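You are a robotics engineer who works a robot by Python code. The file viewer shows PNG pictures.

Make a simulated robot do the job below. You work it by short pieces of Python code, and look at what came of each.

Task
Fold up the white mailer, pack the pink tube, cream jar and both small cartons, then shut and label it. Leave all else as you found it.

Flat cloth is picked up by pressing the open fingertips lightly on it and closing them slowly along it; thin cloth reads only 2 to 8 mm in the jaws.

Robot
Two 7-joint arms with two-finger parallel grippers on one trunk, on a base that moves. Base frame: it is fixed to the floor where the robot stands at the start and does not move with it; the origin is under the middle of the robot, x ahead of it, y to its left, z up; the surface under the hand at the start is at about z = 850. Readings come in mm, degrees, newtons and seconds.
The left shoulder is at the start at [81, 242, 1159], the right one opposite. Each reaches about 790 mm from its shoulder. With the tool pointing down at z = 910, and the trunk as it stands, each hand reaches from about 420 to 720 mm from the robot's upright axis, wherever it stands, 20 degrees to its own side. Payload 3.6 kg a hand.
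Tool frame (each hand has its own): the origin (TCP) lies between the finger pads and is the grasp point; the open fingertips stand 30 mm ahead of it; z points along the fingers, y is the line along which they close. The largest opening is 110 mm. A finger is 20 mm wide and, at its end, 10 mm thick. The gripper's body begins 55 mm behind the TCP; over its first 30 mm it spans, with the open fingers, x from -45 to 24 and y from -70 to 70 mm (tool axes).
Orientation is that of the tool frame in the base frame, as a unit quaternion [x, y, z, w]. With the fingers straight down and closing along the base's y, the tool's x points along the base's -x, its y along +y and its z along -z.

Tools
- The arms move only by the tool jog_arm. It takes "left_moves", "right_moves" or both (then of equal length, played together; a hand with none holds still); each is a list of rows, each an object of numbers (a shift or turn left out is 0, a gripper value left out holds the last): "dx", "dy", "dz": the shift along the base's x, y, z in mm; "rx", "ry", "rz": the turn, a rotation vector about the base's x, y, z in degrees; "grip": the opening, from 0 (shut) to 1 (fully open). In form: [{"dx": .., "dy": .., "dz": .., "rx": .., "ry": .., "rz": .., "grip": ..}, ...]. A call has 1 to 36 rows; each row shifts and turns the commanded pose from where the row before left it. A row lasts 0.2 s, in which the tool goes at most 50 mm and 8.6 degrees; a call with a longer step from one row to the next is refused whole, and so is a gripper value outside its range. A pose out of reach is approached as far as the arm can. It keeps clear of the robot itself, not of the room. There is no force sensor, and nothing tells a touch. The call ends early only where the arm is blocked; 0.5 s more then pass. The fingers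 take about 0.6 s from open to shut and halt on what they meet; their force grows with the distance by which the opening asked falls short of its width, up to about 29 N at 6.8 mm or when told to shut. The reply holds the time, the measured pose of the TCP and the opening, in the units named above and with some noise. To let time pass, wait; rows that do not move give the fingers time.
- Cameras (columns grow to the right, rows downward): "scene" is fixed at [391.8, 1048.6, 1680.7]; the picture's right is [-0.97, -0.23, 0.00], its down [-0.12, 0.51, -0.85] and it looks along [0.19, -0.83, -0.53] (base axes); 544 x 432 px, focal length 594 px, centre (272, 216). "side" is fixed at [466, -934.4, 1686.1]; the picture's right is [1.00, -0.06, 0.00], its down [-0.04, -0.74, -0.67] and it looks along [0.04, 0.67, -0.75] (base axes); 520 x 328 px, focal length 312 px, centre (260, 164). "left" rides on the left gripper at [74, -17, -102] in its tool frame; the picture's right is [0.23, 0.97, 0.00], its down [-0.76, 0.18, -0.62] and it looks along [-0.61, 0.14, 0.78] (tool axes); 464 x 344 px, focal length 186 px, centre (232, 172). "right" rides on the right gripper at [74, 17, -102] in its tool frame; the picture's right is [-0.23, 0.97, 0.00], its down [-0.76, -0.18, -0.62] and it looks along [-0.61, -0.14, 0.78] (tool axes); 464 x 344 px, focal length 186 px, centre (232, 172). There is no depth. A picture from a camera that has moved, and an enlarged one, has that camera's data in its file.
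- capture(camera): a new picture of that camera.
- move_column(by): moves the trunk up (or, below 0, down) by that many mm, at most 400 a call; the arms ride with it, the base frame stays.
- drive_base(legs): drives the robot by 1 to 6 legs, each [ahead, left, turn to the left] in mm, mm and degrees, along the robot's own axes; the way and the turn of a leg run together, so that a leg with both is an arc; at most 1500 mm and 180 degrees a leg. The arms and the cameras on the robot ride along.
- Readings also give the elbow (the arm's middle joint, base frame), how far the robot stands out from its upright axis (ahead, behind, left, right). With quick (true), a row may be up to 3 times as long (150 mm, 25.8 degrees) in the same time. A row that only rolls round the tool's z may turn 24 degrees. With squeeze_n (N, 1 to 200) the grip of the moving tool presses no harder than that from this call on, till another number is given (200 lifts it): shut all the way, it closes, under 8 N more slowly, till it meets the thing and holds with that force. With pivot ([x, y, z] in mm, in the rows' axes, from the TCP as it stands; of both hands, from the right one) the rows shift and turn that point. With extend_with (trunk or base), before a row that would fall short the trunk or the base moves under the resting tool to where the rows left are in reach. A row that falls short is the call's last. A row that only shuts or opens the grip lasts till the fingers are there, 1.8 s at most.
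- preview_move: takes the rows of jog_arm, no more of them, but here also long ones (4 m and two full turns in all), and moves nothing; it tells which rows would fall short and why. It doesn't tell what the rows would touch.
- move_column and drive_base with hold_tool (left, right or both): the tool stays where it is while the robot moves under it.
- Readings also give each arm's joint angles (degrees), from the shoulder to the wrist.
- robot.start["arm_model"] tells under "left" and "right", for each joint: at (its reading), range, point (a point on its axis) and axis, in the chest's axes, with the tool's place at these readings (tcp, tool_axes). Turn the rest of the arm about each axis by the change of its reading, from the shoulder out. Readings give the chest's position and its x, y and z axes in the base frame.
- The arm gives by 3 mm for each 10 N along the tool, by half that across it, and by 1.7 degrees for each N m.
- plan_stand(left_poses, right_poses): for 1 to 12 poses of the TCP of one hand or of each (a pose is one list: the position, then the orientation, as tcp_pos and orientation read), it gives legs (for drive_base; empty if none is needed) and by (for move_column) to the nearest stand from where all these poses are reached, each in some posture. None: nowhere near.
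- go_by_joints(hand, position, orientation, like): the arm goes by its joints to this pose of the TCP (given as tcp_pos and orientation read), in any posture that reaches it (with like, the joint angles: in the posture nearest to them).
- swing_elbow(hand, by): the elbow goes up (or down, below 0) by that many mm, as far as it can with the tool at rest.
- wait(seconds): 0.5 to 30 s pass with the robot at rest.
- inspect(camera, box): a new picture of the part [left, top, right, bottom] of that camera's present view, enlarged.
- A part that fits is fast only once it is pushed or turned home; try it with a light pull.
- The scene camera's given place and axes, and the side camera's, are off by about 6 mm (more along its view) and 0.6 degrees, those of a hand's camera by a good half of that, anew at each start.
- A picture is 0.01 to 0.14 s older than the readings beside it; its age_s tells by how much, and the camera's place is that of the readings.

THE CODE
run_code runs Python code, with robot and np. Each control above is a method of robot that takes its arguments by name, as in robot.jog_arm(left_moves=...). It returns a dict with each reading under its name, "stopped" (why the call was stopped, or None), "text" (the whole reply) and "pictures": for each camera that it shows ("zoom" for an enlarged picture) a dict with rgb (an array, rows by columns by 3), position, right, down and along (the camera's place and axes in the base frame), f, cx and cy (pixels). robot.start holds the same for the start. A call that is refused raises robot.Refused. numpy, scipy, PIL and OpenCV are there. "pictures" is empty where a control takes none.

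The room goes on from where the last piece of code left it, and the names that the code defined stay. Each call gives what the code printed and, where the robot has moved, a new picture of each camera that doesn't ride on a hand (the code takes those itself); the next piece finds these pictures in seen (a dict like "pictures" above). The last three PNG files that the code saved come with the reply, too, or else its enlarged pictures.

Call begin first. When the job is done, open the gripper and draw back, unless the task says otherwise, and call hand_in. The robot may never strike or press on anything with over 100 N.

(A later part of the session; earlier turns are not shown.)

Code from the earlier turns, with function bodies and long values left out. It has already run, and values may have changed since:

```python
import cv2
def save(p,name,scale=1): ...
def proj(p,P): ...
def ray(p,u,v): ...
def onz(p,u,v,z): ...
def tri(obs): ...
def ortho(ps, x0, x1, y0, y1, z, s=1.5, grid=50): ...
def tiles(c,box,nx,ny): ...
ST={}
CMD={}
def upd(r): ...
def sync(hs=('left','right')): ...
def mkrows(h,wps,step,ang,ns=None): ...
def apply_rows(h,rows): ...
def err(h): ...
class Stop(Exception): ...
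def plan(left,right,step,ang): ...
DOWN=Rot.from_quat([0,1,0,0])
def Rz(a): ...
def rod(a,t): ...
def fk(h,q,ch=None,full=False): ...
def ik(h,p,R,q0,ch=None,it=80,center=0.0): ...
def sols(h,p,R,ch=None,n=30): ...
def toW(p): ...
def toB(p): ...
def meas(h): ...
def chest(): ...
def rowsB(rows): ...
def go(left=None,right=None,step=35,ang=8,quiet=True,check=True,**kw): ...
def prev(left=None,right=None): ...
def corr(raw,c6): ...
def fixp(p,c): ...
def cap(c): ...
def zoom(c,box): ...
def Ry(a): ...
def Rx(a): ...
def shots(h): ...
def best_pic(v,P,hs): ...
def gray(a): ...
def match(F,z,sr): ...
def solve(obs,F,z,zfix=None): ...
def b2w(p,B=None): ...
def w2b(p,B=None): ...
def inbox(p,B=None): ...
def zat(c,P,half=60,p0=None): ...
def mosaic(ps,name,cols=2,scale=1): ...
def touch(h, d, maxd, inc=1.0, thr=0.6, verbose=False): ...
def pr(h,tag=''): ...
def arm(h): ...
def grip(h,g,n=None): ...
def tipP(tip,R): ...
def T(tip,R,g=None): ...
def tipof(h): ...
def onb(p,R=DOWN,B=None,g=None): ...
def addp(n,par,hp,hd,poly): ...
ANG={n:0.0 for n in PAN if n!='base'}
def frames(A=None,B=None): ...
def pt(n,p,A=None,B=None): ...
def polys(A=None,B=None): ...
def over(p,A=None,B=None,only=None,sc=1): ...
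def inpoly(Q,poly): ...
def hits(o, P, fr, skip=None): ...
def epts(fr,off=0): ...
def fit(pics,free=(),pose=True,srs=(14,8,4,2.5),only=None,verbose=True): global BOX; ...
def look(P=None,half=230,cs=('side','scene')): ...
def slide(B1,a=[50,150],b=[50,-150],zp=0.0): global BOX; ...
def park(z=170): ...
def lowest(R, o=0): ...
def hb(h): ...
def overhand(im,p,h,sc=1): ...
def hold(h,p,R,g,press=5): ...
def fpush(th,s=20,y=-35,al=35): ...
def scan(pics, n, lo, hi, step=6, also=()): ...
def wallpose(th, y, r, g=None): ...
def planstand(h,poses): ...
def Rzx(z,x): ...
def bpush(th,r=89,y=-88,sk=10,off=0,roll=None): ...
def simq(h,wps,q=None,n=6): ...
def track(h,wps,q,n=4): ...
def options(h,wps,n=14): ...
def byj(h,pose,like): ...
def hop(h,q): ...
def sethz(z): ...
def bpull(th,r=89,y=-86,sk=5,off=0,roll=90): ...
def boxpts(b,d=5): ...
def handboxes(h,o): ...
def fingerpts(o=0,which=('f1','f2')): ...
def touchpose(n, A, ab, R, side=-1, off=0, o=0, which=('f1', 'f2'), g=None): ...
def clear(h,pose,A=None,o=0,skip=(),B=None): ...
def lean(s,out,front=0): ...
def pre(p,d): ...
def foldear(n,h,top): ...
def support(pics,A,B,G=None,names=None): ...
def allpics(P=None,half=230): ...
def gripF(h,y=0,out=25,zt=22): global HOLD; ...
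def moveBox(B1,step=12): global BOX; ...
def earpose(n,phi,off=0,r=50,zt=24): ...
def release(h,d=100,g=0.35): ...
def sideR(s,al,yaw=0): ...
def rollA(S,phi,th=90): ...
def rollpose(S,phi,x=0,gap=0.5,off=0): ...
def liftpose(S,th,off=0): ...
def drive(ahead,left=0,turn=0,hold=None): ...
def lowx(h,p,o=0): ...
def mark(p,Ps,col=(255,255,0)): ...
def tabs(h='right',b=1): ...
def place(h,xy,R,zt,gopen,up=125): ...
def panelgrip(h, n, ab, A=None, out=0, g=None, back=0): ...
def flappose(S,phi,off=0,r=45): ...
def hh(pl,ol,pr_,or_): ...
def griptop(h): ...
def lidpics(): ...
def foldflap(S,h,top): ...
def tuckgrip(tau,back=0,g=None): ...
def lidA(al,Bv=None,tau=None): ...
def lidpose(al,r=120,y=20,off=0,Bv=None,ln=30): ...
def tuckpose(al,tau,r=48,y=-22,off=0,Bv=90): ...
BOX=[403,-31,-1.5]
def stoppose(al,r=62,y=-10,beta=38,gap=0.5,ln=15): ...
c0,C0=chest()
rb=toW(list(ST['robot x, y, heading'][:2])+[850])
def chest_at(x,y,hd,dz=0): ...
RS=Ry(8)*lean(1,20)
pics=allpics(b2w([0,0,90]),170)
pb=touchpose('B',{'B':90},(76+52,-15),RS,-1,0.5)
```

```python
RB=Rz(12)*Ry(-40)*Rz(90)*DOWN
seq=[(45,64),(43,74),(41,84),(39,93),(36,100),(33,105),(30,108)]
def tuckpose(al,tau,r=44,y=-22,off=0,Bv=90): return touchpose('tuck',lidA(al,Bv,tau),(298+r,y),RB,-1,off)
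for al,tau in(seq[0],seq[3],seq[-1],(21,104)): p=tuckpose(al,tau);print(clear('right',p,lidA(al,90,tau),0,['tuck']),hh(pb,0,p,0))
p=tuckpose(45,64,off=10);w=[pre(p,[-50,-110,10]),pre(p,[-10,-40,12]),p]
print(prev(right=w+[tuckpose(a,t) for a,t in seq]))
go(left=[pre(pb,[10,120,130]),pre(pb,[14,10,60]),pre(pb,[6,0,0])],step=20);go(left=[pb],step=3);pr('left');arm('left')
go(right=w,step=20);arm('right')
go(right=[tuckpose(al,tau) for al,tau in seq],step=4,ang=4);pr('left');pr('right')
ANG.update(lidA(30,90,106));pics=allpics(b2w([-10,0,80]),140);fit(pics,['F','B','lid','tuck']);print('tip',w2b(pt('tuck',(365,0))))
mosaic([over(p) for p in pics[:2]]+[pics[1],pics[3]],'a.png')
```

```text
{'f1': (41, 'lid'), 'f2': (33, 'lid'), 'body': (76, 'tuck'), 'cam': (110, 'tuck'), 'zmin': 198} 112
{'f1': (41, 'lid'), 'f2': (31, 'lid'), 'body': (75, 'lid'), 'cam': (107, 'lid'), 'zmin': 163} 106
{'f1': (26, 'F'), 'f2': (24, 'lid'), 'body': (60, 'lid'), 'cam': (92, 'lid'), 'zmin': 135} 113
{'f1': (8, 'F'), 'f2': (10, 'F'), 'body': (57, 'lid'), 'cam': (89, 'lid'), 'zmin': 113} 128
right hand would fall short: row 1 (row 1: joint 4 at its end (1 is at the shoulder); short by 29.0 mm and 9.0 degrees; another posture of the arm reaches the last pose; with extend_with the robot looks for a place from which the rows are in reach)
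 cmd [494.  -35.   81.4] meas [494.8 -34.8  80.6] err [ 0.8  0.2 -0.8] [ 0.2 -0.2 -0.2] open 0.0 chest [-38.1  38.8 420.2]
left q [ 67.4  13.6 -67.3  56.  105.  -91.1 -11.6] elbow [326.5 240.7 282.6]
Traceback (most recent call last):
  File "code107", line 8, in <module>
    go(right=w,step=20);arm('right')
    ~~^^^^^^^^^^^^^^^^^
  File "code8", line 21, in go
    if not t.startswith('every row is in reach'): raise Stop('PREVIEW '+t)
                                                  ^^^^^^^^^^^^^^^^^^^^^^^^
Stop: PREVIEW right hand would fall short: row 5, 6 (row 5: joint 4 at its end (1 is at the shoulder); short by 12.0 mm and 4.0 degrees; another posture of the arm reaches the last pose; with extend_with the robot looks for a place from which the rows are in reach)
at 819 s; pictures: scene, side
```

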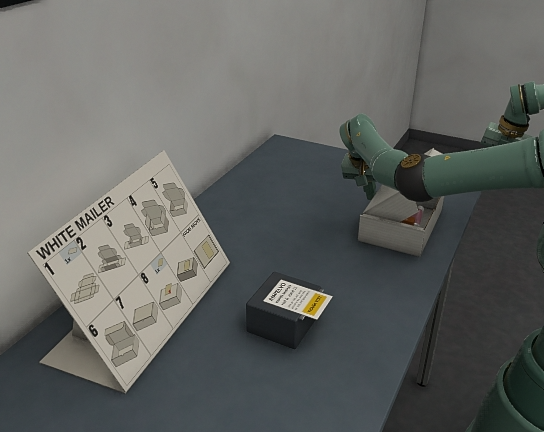

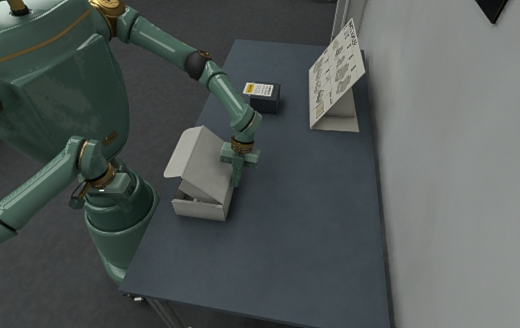

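```python
w=[T([290,-210,185],Rz(8)*Ry(-15)*Rz(90)*DOWN),pre(p,[5,-25,14]),p]
print(prev(right=w+[tuckpose(a,t) for a,t in seq]))
go(right=w,step=20);arm('right')
go(right=[tuckpose(al,tau) for al,tau in seq],step=4,ang=4);pr('left');pr('right')
ANG.update(lidA(30,90,106));pics=allpics(b2w([-10,0,80]),140);fit(pics,['F','B','lid','tuck']);print('tip',w2b(pt('tuck',(365,0))))
mosaic([over(p) for p in pics[:2]]+[pics[1],pics[3]],'a.png')
```

```text
every row is in reach
right q [  60.5   22.   -74.2  130.7   67.5 -117.4   13. ] elbow [ 139.1 -351.9  258.8]
 cmd [494.  -35.   81.4] meas [495.5 -35.1  80.6] err [ 1.5 -0.2 -0.8] [ 0.   0.  -0.2] open 0.0 chest [-38.6  38.9 420.5]
 cmd [311.5 -57.4 130.9] meas [312.6 -56.4 130.7] err [ 1.1  1.  -0.2] [-0.   0.3 -0. ] open 0.0 chest [-38.6  38.9 420.5]
BOX [405.8 -31.7   1. ] n 542 med 0.64 {'F': (90.6, 100), 'B': (91.7, 44), 'lid': (59.7, 80), 'tuck': (102.6, 47)}
tip [-75.4   0.   81.5]
at 828 s; pictures: scene, side, a.png
```

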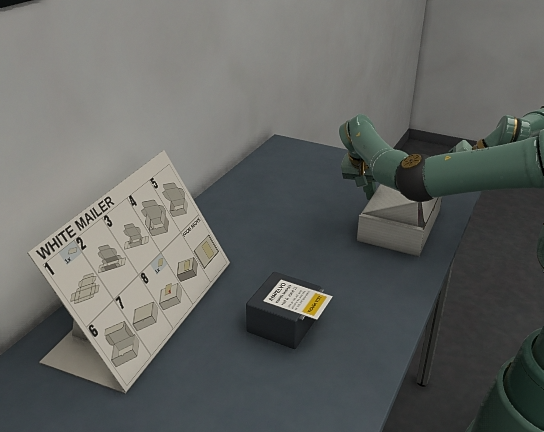

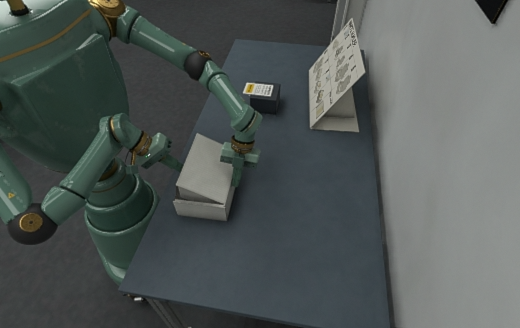

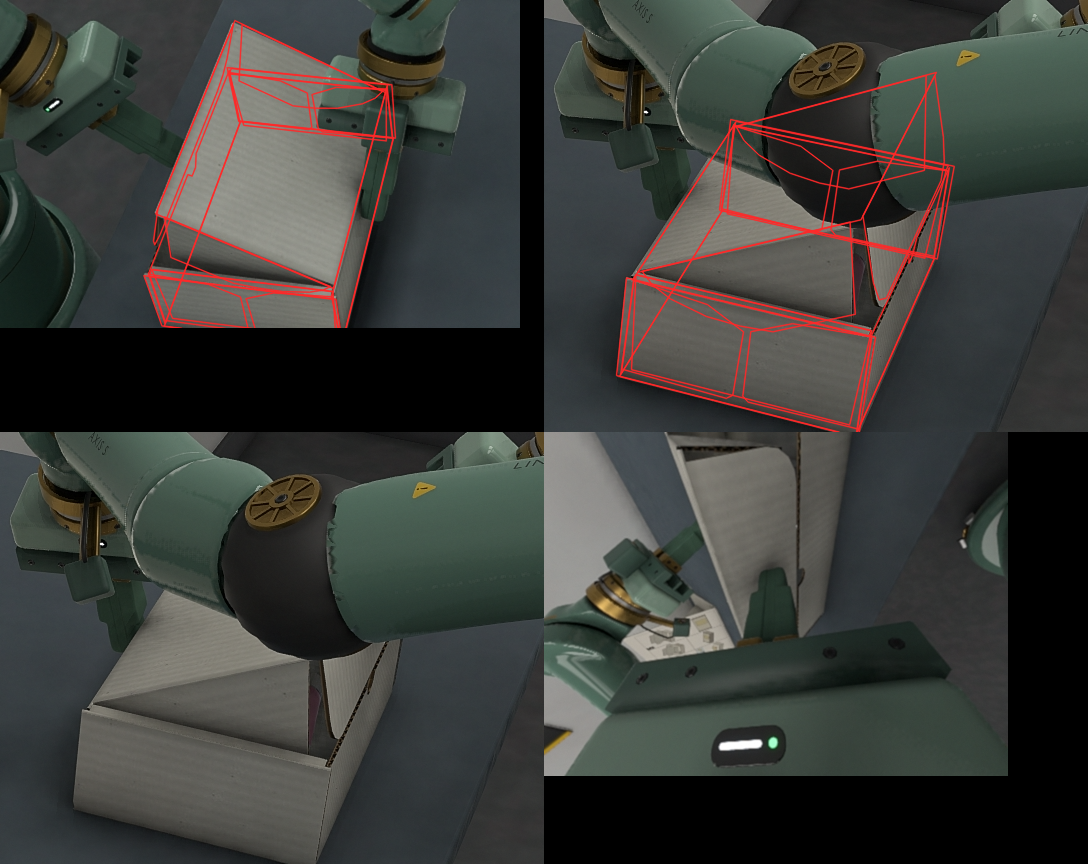

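```python
go(right=[(CMD['right'][0]+[5,0,0],),(None,)],step=2);pr('right')
ANG['tuck']+=5;pics=allpics(b2w([-10,0,80]),140);fit(pics,['F','B','lid','tuck']);print('tip',w2b(pt('tuck',(365,0))))
mosaic([zat('scene',b2w([-72,90,80]),30),zat('right',b2w([-72,-85,80]),35)],'a.png')
```

```text
cmd [316.5 -57.4 130.9] meas [316.3 -55.8 130.5] err [-0.3  1.7 -0.4] [-0.1  0.4 -0.1] open 0.0 chest [-38.4  38.9 420.5]
BOX [406.1 -30.8   1.1] n 491 med 0.63 {'F': (90.1, 90), 'B': (91.7, 46), 'lid': (60.1, 98), 'tuck': (101.6, 30)}
tip [-76.7  -0.   80.5]
at 829 s; pictures: scene, side, a.png
```

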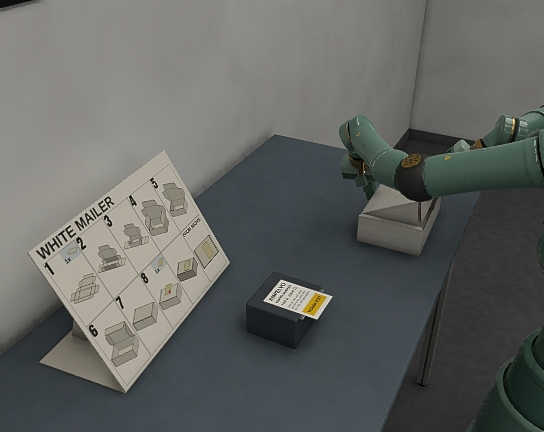

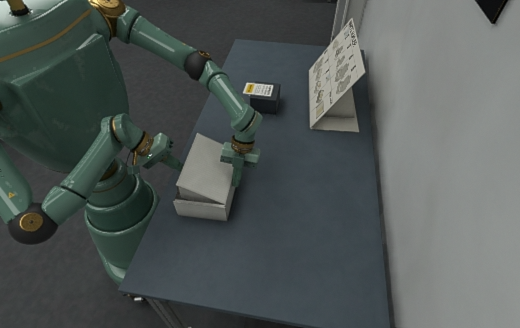

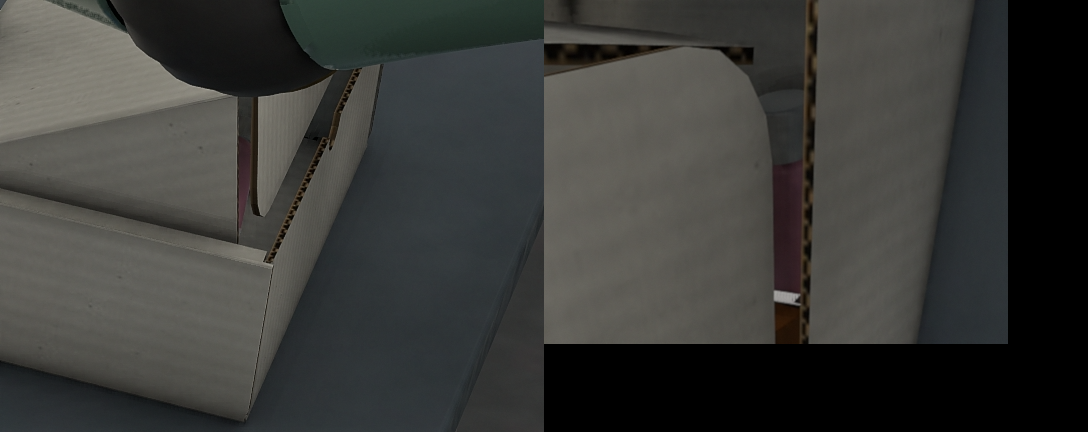

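```python
zs=zat('scene',b2w([-72,90,80]),30);zr=zat('right',b2w([-72,-85,80]),35)
def plane(p,a,b):
    o,d1=ray(p,*a);_,d2=ray(p,*b);n=np.cross(d1,d2);return o,n/np.linalg.norm(n)
def edge(o1,o2):
    A=[];B=[]
    for o,n in(o1,o2):
        nb=Rz(-BOX[2]).apply(n);ob=w2b(o);A.append(nb[[0,2]]);B.append(nb@ob-nb[1]*0)
    return np.linalg.solve(A,B)
print('wall top (X,z)',edge(plane(zs,(270,258),(324,141)),plane(zr,(813-544,10),(805-544,330))))
print('tuck edge (X,z)',edge(plane(zs,(263,213),(303,133)),plane(zr,(771-544,170),(775-544,335))))
scan(pics,'tuck',104,122);fit(pics,['lid','tuck'],pose=False,srs=(3,2));print(w2b(pt('tuck',(365,0))))
mosaic([over(zs,only=['tuck','F']),over(zr,only=['tuck','F'])],'a.png')
```

```text
wall top (X,z) [-74.4  71.4]
tuck edge (X,z) [-65.3  71.6]
BOX [406.1 -30.8   1.1] n 485 med 0.57 {'lid': (60.1, 89), 'tuck': (110.4, 40)}
[-66.6  -0.   78.6]
at 829 s; pictures: a.png
```

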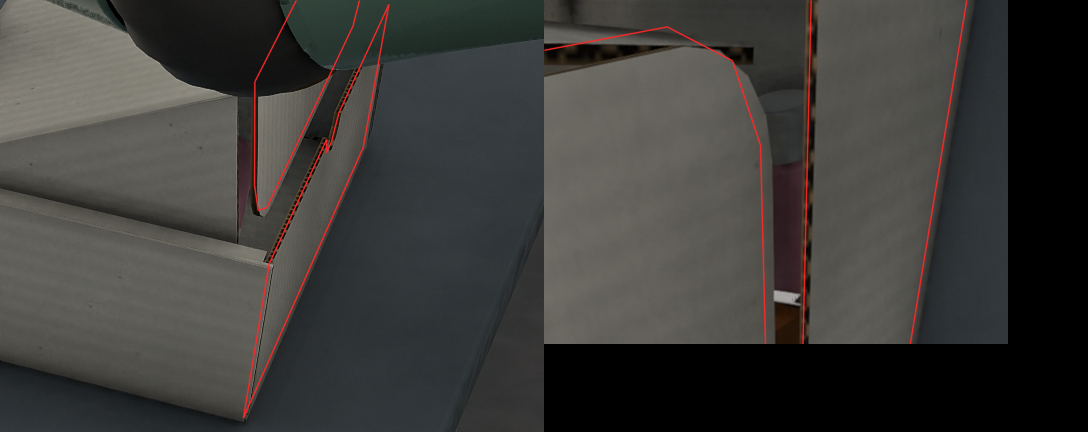

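```python
print(clear('right',(CMD['right'][0]+[-4,0,-18],CMD['right'][1]),None,0,['tuck','lid']))
go(right=[(CMD['right'][0]+[-1,0,-8],),(CMD['right'][0]+[-4,0,-18],),(None,)],step=3);pr('right')
ANG.update(lid=67,tuck=106);pics=allpics(b2w([-10,0,80]),140);fit(pics,['B','lid','tuck'],srs=(8,4,2.5));print('tip',w2b(pt('tuck',(365,0))))
mosaic([zat('scene',b2w([-60,90,80]),50),over(pics[0])],'a.png')
```

```text
{'f1': (9, 'F'), 'f2': (14, 'F'), 'body': (49, 'lid'), 'cam': (85, 'lid'), 'zmin': 117}
 cmd [312.5 -57.4 112.9] meas [313.3 -56.6 112.1] err [ 0.7  0.9 -0.8] [ 0.2  0.4 -0.1] open 0.0 chest [-38.3  39.  420.5]
BOX [406.2 -30.9   1. ] n 514 med 0.54 {'B': (92.1, 45), 'lid': (68.2, 137), 'tuck': (104.4, 28)}
tip [-73.2   0.   58.1]
at 831 s; pictures: scene, side, a.png
```

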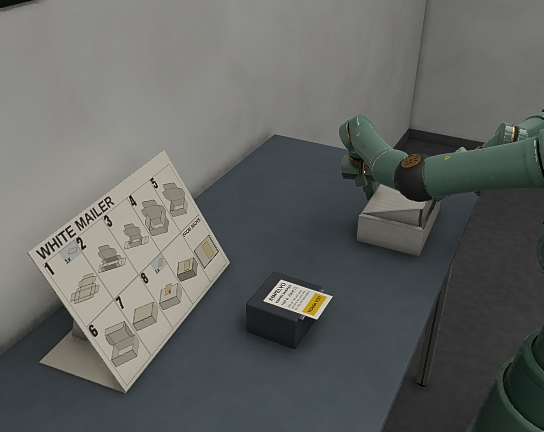

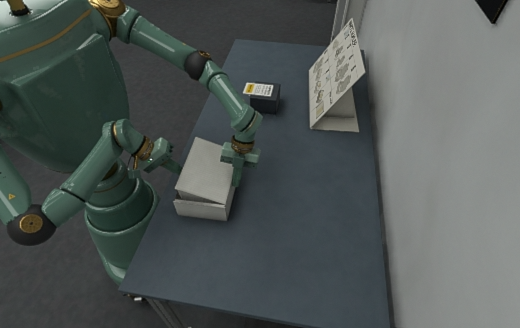

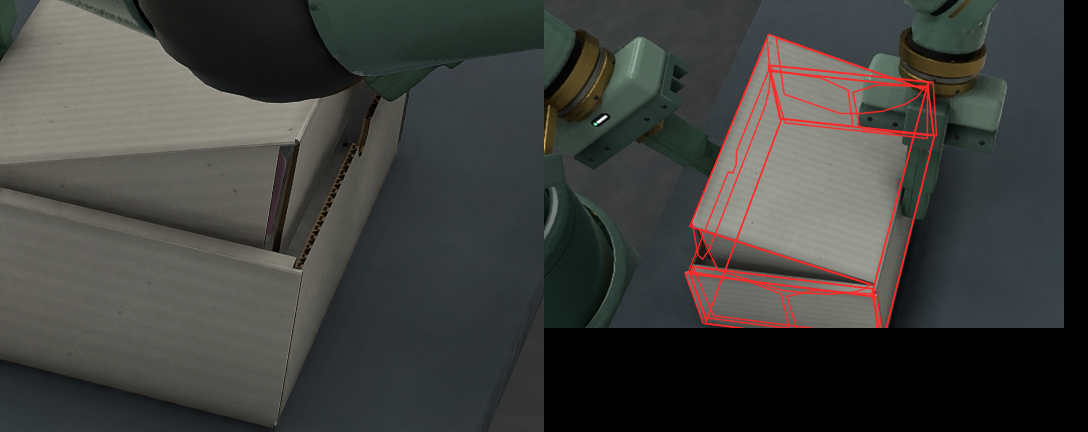

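```python
go(right=[(CMD['right'][0]+[-8,0,-2],),(CMD['right'][0]+[-20,0,-1],),(None,)],step=2);upd(robot.wait(seconds=0.5))
pics=allpics(b2w([-10,0,80]),140);scan(pics,'lid',55,75);fit(pics,['B','lid'],srs=(8,4,2.5))
mosaic([zat('scene',b2w([-60,90,80]),50),over(pics[0])],'a.png')
```

```text
BOX [404.5 -30.7   0.8] n 514 med 0.66 {'B': (91.9, 49), 'lid': (69.1, 133)}
at 834 s; pictures: scene, side, a.png
```

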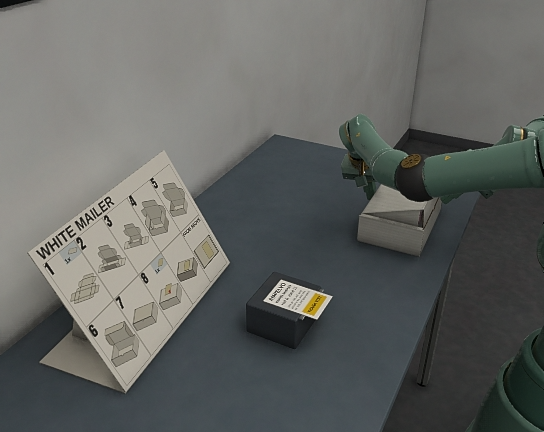

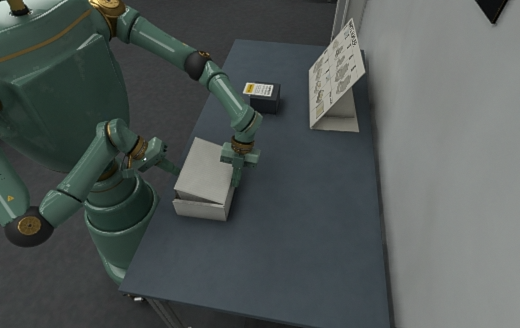

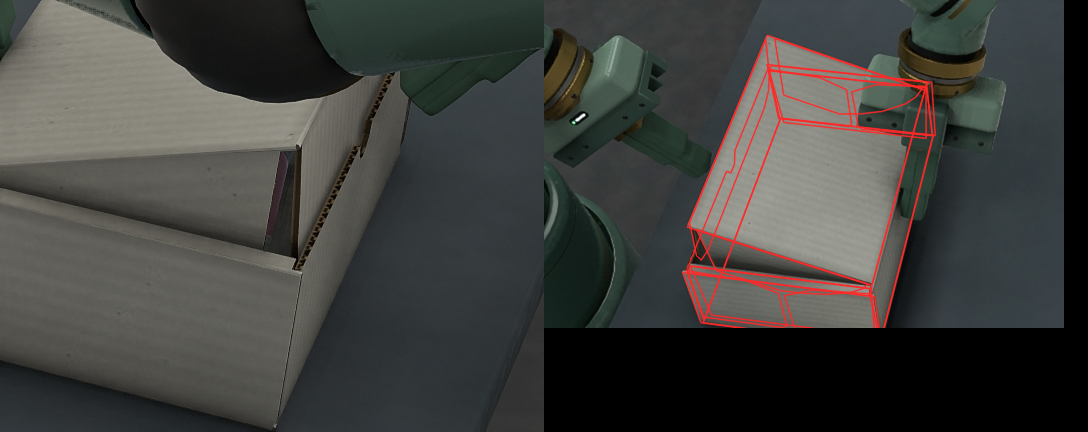

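```python
go(left=[pre(pb,[14,0,5]),pre(pb,[14,30,80]),T([420,180,190],lean(1,15))],step=20)
RC=Rz(8)*Ry(-8)*Rz(90)*DOWN
def presspose(al,r=122,y=0,off=0,Bv=90): return touchpose('lid',lidA(al,Bv),(149+r,y),RC,-1,off)
go(right=[(CMD['right'][0]+[-8,0,45],),pre(presspose(19),[-10,0,22]),presspose(19,off=4)],step=15)
for al in(15,11,7,4,2,0):
    go(right=[presspose(al),(None,)],step=4);print(al,w2b(tipof('right')),err('right')[0])
mosaic([zat('scene',b2w([-40,60,70]),90),zat('side',b2w([0,0,60]),120)],'a.png')
```

```text
15 [-39.4   2.2 109.8] [ 0.9  2.3 -1.8]
11 [-41.4   1.8 100.9] [ 1.3  1.8 -1.8]
7 [-42.5   0.9  92.2] [ 1.9  1.1 -1.4]
4 [-43.5   2.   84.9] [ 1.9  2.1 -1.8]
2 [-45.3   0.8  80.1] [ 0.4  0.9 -1.9]
0 [-44.1   0.4  75.1] [ 1.8  0.5 -2.3]
at 846 s; pictures: scene, side, a.png
```

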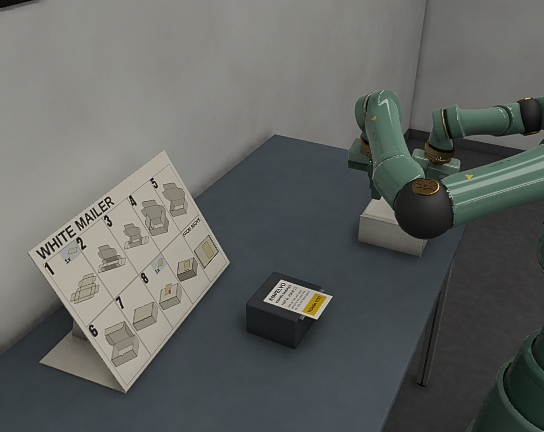

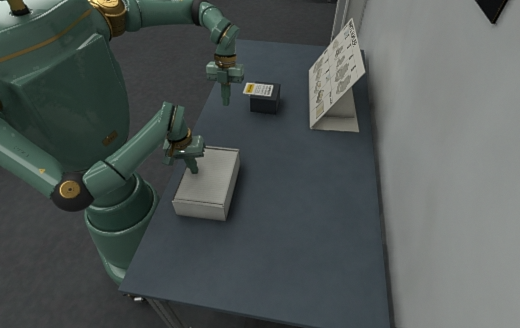

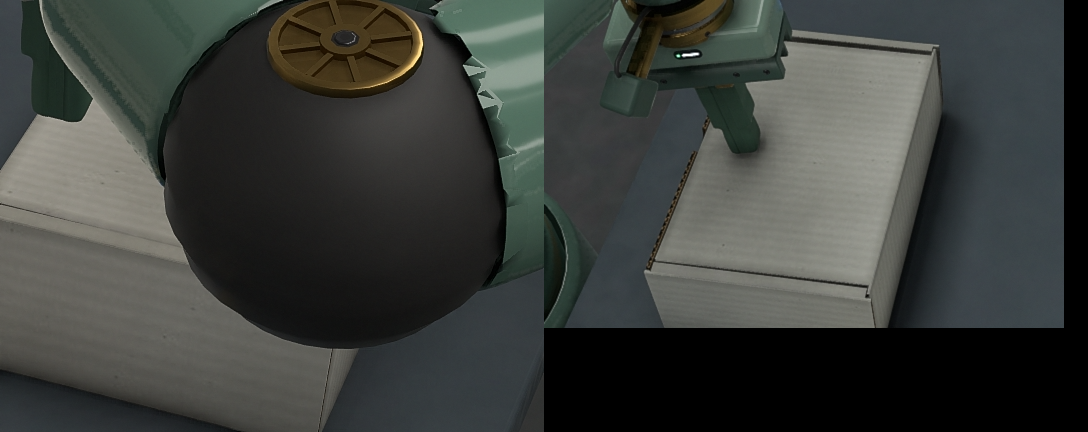

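```python
go(right=[(CMD['right'][0]+[0,0,-1.5],),(None,),(None,),(None,)],step=2);print(w2b(tipof('right')),err('right')[0])
go(right=[(CMD['right'][0]+[0,0,30],)],step=4)
go(left=[T([300,330,190],DOWN,1.0)],right=[T([260,-230,170],Rz(30)*DOWN,1.0)])
ANG.update(B=90,lid=90,tuck=90,fL=95,fR=95)
for i in range(2):
    upd(robot.wait(seconds=1 if i==0 else 20))
    pics=allpics(b2w([0,0,60]),130);fit(pics,['F','B','lid'],srs=(6,3,2))
mosaic([pics[0],pics[1],zat('scene',b2w([-60,100,70]),30),zat('side',b2w([-60,-90,70]),30)],'a.png')
```

```text
[-44.6   1.6  73.7] [ 1.3  1.8 -2.2]
BOX [402.4 -29.8   0.8] n 542 med 0.48 {'F': (90.3, 97), 'B': (90.2, 34), 'lid': (89.8, 106)}
BOX [402.5 -30.1   0.8] n 547 med 0.48 {'F': (90.4, 98), 'B': (90.2, 34), 'lid': (89.8, 107)}
at 873 s; pictures: scene, side, a.png
```

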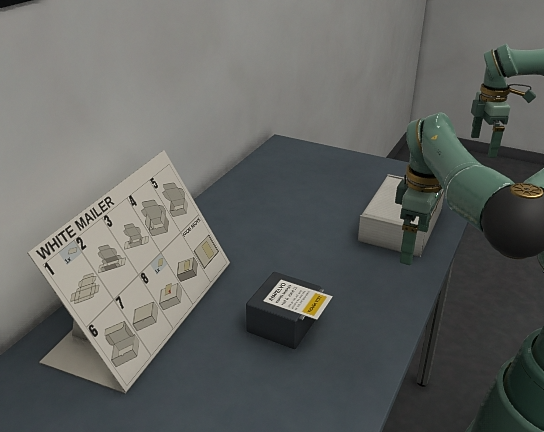

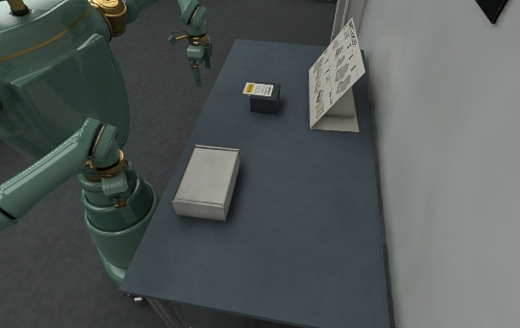

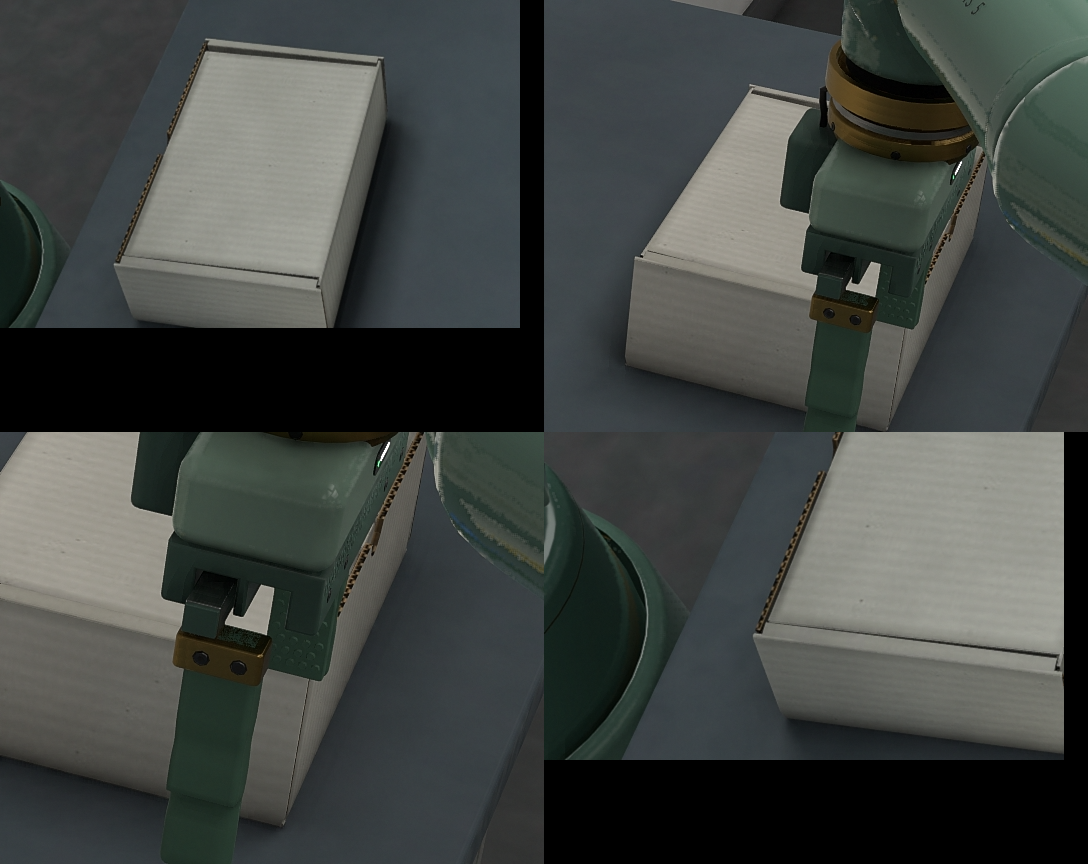

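```python
drive(-60);drive(0,0,15);drive(0,200)
go(left=[T([440,470,190],Ry(-45)*DOWN,1.0)]);robot.wait(seconds=0.5)
lp=cap('left');arm('left')
zb=zoom('scene',[170,210,245,290])
mosaic([lp,zb],'a.png',2,1.5)
```

```text
robot [-124.    65.2] -14.600000000000001 chest [-97.   54.  419.8]
robot [-125.8   62.8] 0.1999999999999993 chest [-96.8  63.6 419.2]
robot [-129.8  259.6] 0.09999999999999964 chest [-98.1 261.4 419.5]
left q [ 67.3  46.7 -69.4 114.9  60.6 -92.4  92.7] elbow [134.  712.5 318.7]
at 880 s; pictures: scene, side, a.png
```

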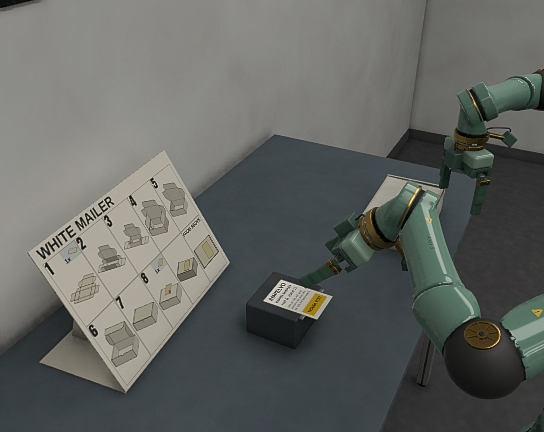

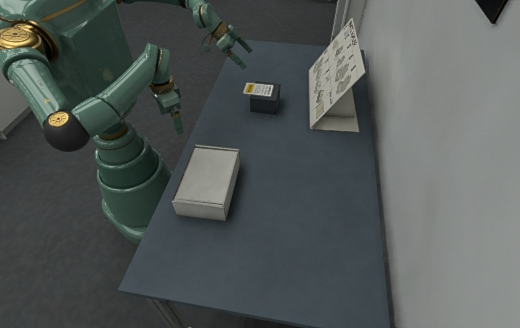

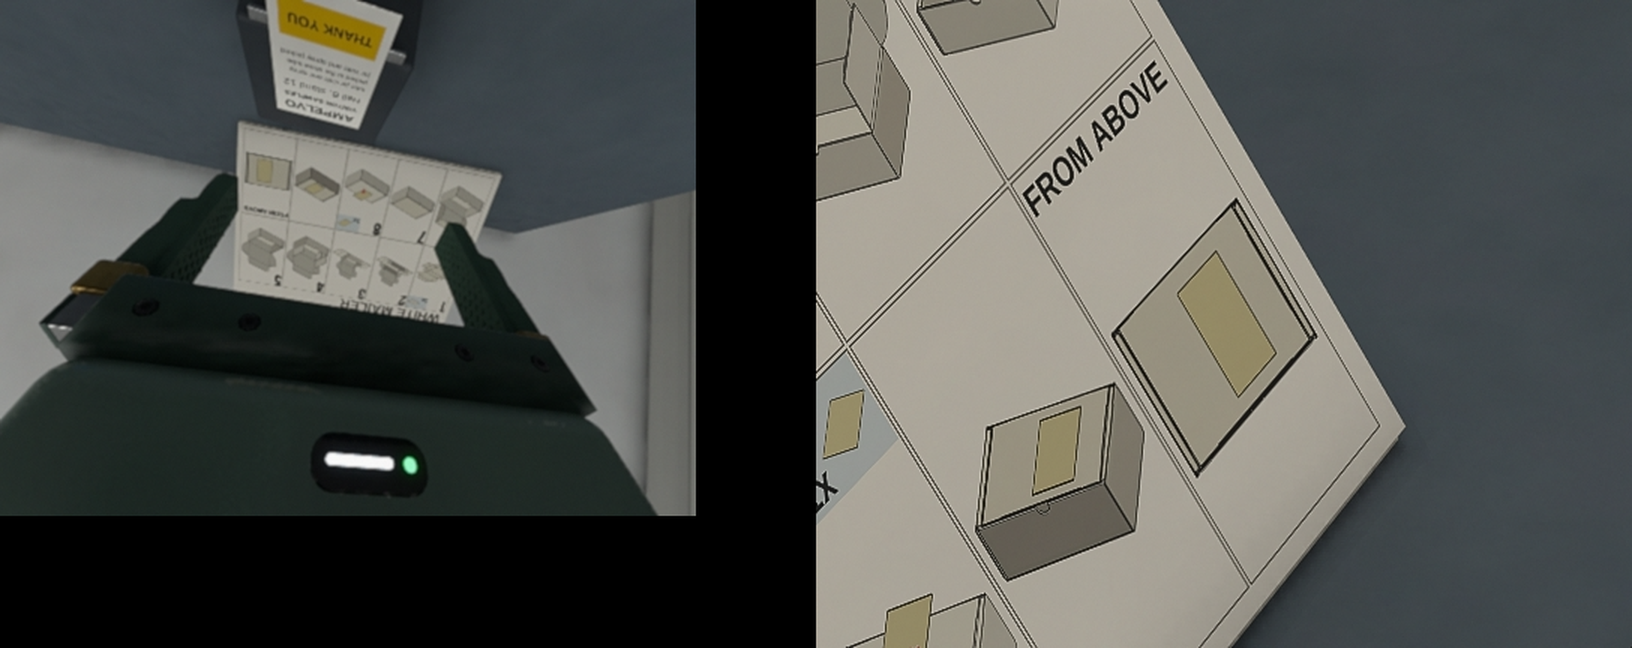

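```python
src=np.float32([[1113,334],[1237,200],[1317,337],[1197,475]]);src=(src-[816,0])/1.5
dst=np.float32([[78,120],[78,-120],[-78,-120],[-78,120]])
H=cv2.getPerspectiveTransform(src.astype(np.float32),dst)
lab=(np.float32([[1177,294],[1216,251],[1276,353],[1239,397]])-[816,0])/1.5
Q=cv2.perspectiveTransform(lab[None].astype(np.float32),H)[0];print(Q,Q.mean(0))
H2=cv2.getPerspectiveTransform(src.astype(np.float32),np.float32([[60,60],[540,60],[540,372],[60,372]]))
rect=cv2.warpPerspective(zb['rgb'],H2,(600,432),flags=cv2.INTER_CUBIC)
zl=zat('left',onz(lp,176,115,150),45,lp) if False else zoom('left',[140,70,260,160])
mosaic([rect,zl['rgb'][::-1,::-1],ortho([zat('scene',[485,442,76],80)],410,560,380,505,76.4,2.8,10),zat('scene',[440,470,70],30)],'a.png',2,1.2)
```

```text
[[ 58.2  18.6]
 [ 58.6 -58. ]
 [-56.8 -58.2]
 [-58.   17.3]] [  0.5 -20.1]
at 880 s; pictures: a.png
```

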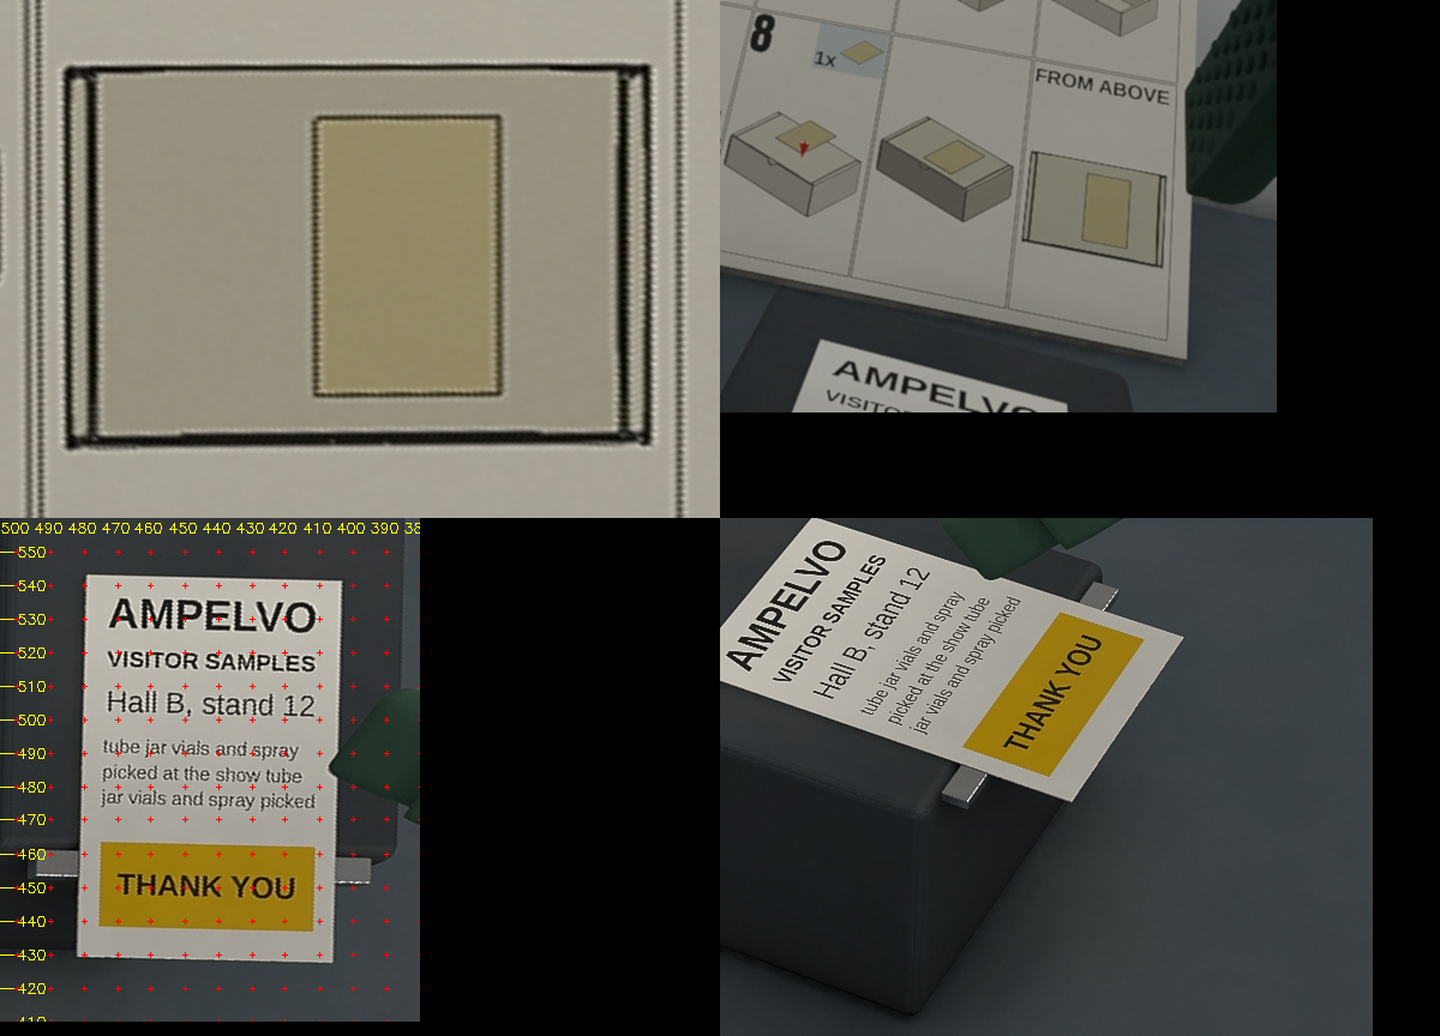

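```python
LY=-1.3;LE=np.array([428.7,443.9,76.3])
RLab=Rz(LY)*Ry(-90)*Rz(-90)*DOWN;print(RLab.as_matrix().round(2))
dl=Rz(LY).apply([1,0,0])
pl=T(LE+dl*16,RLab);pa=T(LE-dl*35,RLab)
options('left',[pa,pl,T(LE-dl*40+[0,0,60],RLab)])
w=[T([400,450,150],Ry(-65)*Rz(-60)*DOWN,0.25),T(LE-dl*45+[0,0,30],RLab),pa]
print(prev(left=w+[pl]));simq('left',w+[pl])
```

```text
[[ 0.  0.  1.]
 [ 1.  0. -0.]
 [-0.  1. -0.]]
  q0 [ 26.  38. -68. 101. -46. -70.  37.] q1 [ 24.  41. -62. 113. -38. -70.  24.] marg 31 elb [ 21. 675. 175.] [ 13. 689. 182.]
  q0 [ -7.  -8.  -3. 101. -14.   1. -84.] q1 [ -7.  -4.  -7. 113. -18. -14. -71.] marg 15 elb [-114.  460.  108.] [-118.  476.  107.]
  q0 [ -7.  -8.  -3. 101. 128.  -1. 134.] q1 [ -6.   5. -14. 113. 127.  21. 133.] marg 15 elb [-114.  457.  109.] [-109.  523.  105.]
every row is in reach
q [ 54.  48. -79. 124.  18. -88.  51.] e 0.0 elbow [ 95. 718. 270.] wrist [201. 450. 243.]
q [ 33.  43. -77. 108. -36. -79.  38.] e 0.0 elbow [ 42. 695. 201.] wrist [164. 450. 106.]
q [ 25.  38. -67. 101. -47. -69.  36.] e 0.0 elbow [ 19. 674. 173.] wrist [174. 450.  76.]
q [ 27.  32. -62.  92. -49. -59.  33.] e 0.0 elbow [ 38. 650. 166.] wrist [225. 448.  76.]
at 880 s; pictures: scene, side
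```

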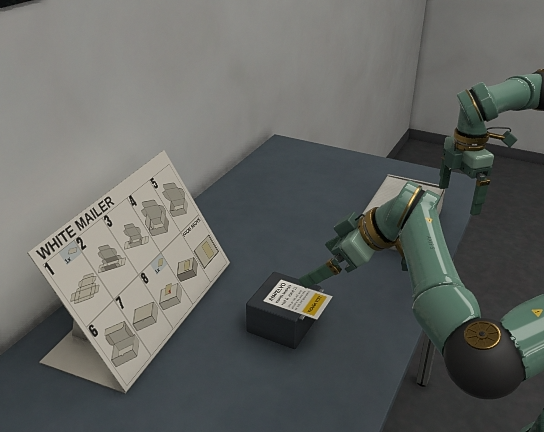

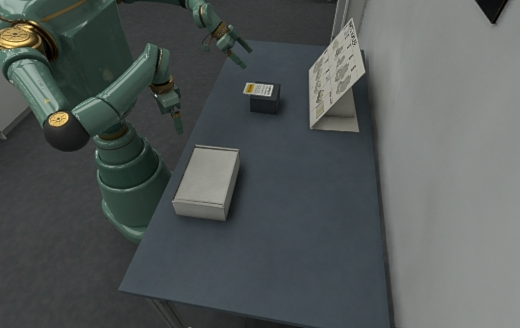

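```python
go(left=[T([400,450,150],Ry(-65)*Rz(-60)*DOWN,0.22)]);go(left=w[1:],step=20);arm('left')
go(left=[T(LE-dl*8,RLab),(None,)],step=8);pr('left')
z1=zat('left',LE,45);z2=zat('scene',LE,30)
def marks(p,Ps):
    im=p['rgb'].copy()
    for P in Ps: cv2.polylines(im,[np.round((proj(p,np.array(P))-.5)*16).astype(np.int32)],True,(255,0,0),1,cv2.LINE_AA,4)
    return im
LP=[LE+Rz(LY).apply(v) for v in([0,38,0],[114,38,0],[114,-38,0],[0,-38,0])]
mosaic([marks(z1,[LP]),marks(z2,[LP])],'a.png',2,1.3)
```

```text
left q [  55.1   38.4 -108.8  100.4  -21.1  -97.2   61.7] elbow [114.4 677.8 243.3]
 cmd [390.7 444.8  76.3] meas [391.2 444.7  75.6] err [ 0.5 -0.1 -0.7] [-0.   0.2  0.2] open 23.6 chest [-97.8 261.9 420.7]
at 885 s; pictures: scene, side, a.png
```

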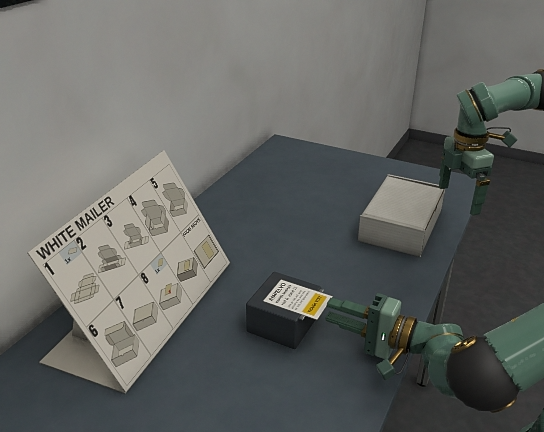

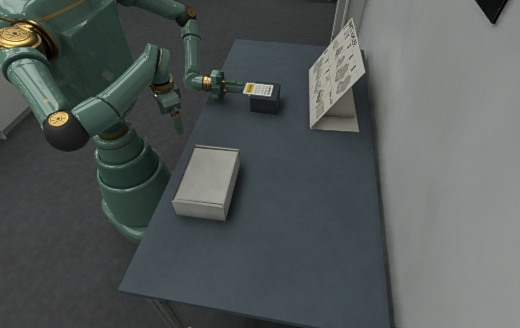

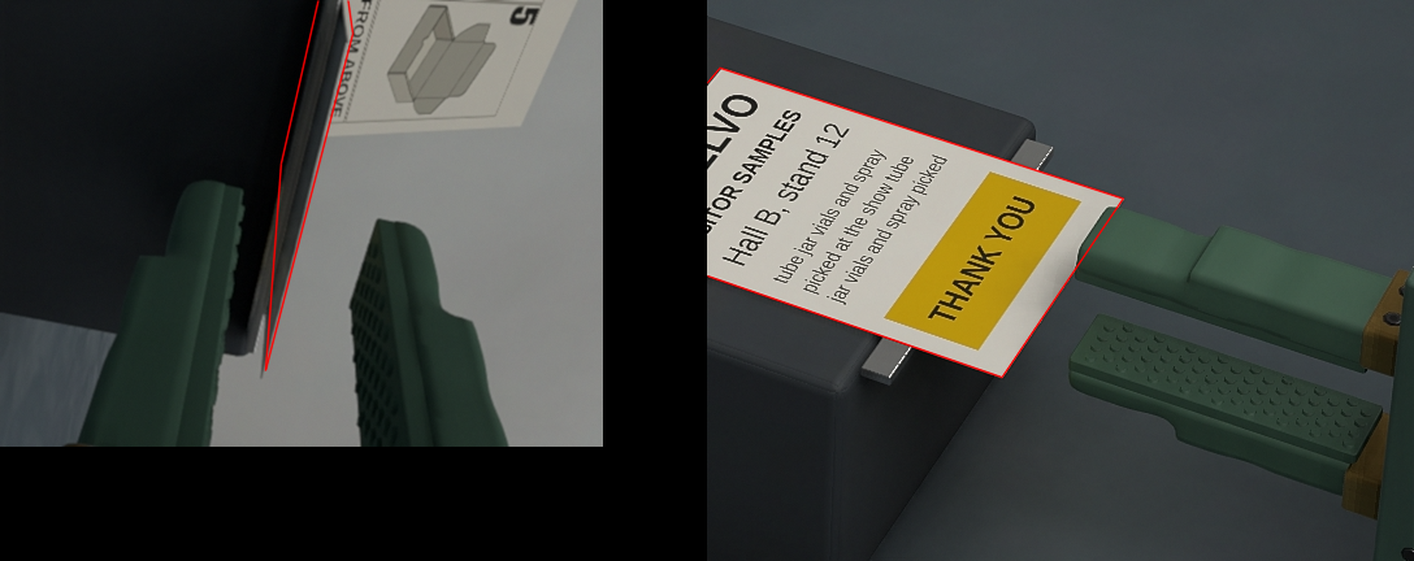

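```python
go(left=[T(LE+dl*17+[0,0,0.3],RLab),(None,)],step=5);pr('left')
go(left=[(None,None,0.15),(None,None,0.08),(None,None,0.03)]);print(grip('left',0,200));pr('left');G0=meas('left')
go(left=[(CMD['left'][0]-dl*6+[0,0,2],),(CMD['left'][0]-dl*20+[0,0,8],),(None,)],step=3);pr('left')
mosaic([zat('scene',LE+[30,0,0],60),zat('side',LE+[30,0,0],50),cap('left')],'a.png',3)
```

```text
cmd [415.7 444.2  76.6] meas [416.4 444.8  76.7] err [0.7 0.6 0.1] [-0.1  0.2  0.2] open 23.6 chest [-97.9 262.  420.8]
0.0
 cmd [415.7 444.2  76.6] meas [415.7 444.1  77.1] err [-0.  -0.1  0.5] [-0.1  0.3  0.1] open 0.0 chest [-98.1 262.1 420.8]
 cmd [395.7 444.6  84.6] meas [395.4 446.3  85.5] err [-0.3  1.6  0.9] [-0.2  0.5  0.2] open 0.0 chest [-98.2 262.1 420.8]
at 891 s; pictures: scene, side, a.png
```

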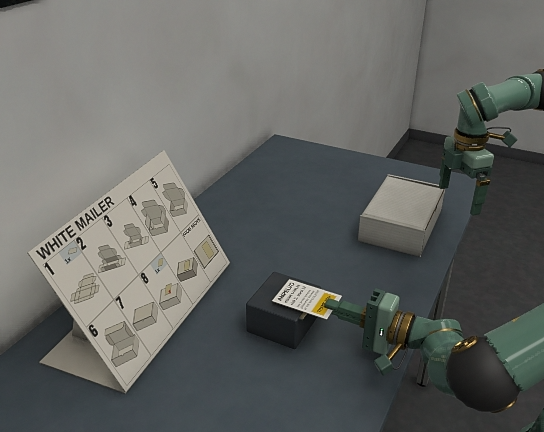

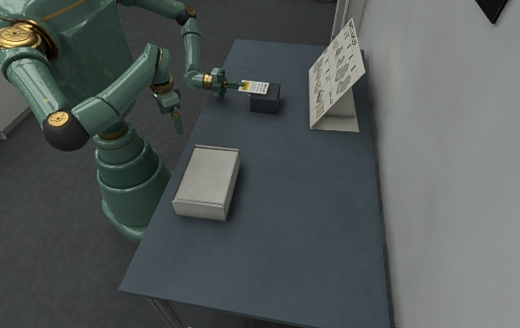

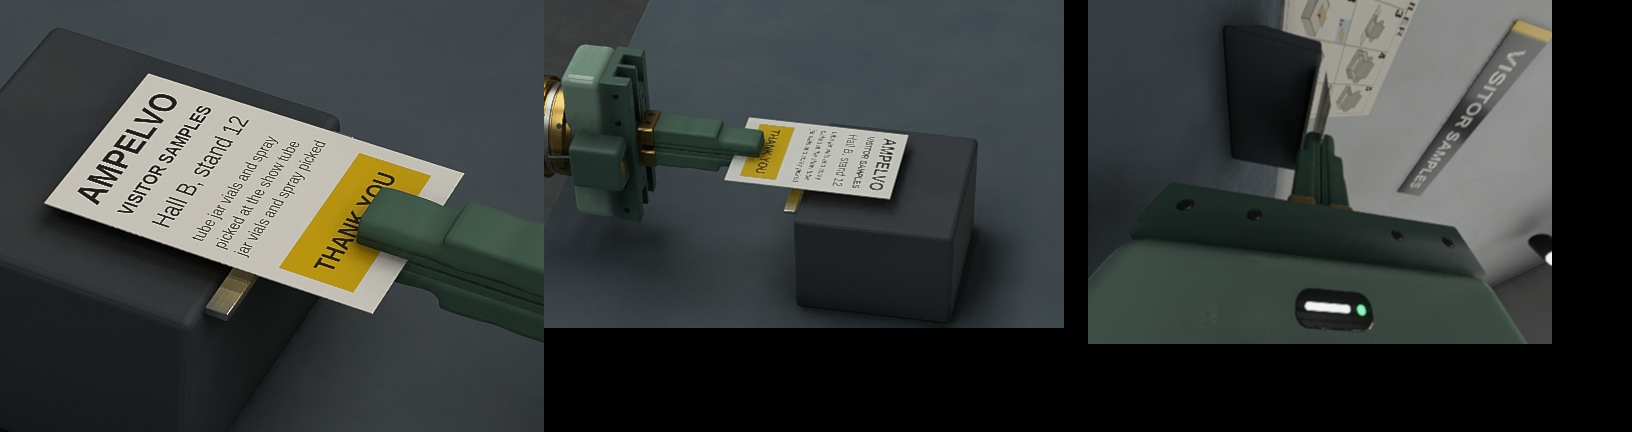

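```python
go(left=[(CMD['left'][0]+[-15,0,25],),(CMD['left'][0]+[-35,-10,70],)],step=12)
print(CMD['right'][0]);go(right=[T([230,-20,190],DOWN,0.0)])
drive(-20,-410);print(CMD['left'][0],CMD['right'][0])
pics=allpics(b2w([0,0,60]),130);fit(pics,['F','B','lid'],srs=(6,3,2))
LT=[G0[1].inv().apply(np.array(v)-G0[0]) for v in LP]
def labpts(pose=None):
    p,R=pose or meas('left');return np.array([R.apply(v)+p for v in LT])
c=labpts().mean(0)
zs=[zat('scene',c,70),zat('side',c,60)]
mosaic([marks(z,[labpts()]) for z in zs],'a.png',2,1.3)
```

```text
[262.6  80.3 199.5]
robot [-148.  -149.9] 0.40000000000000036 chest [-114.5 -148.5  419.6]
[343.3  26.6 154.5] [ 214.2 -428.3  220. ]
BOX [402.4 -30.3   0.8] n 521 med 0.42 {'F': (90.7, 96), 'B': (90.2, 41), 'lid': (89.8, 133)}
at 898 s; pictures: scene, side, a.png
```

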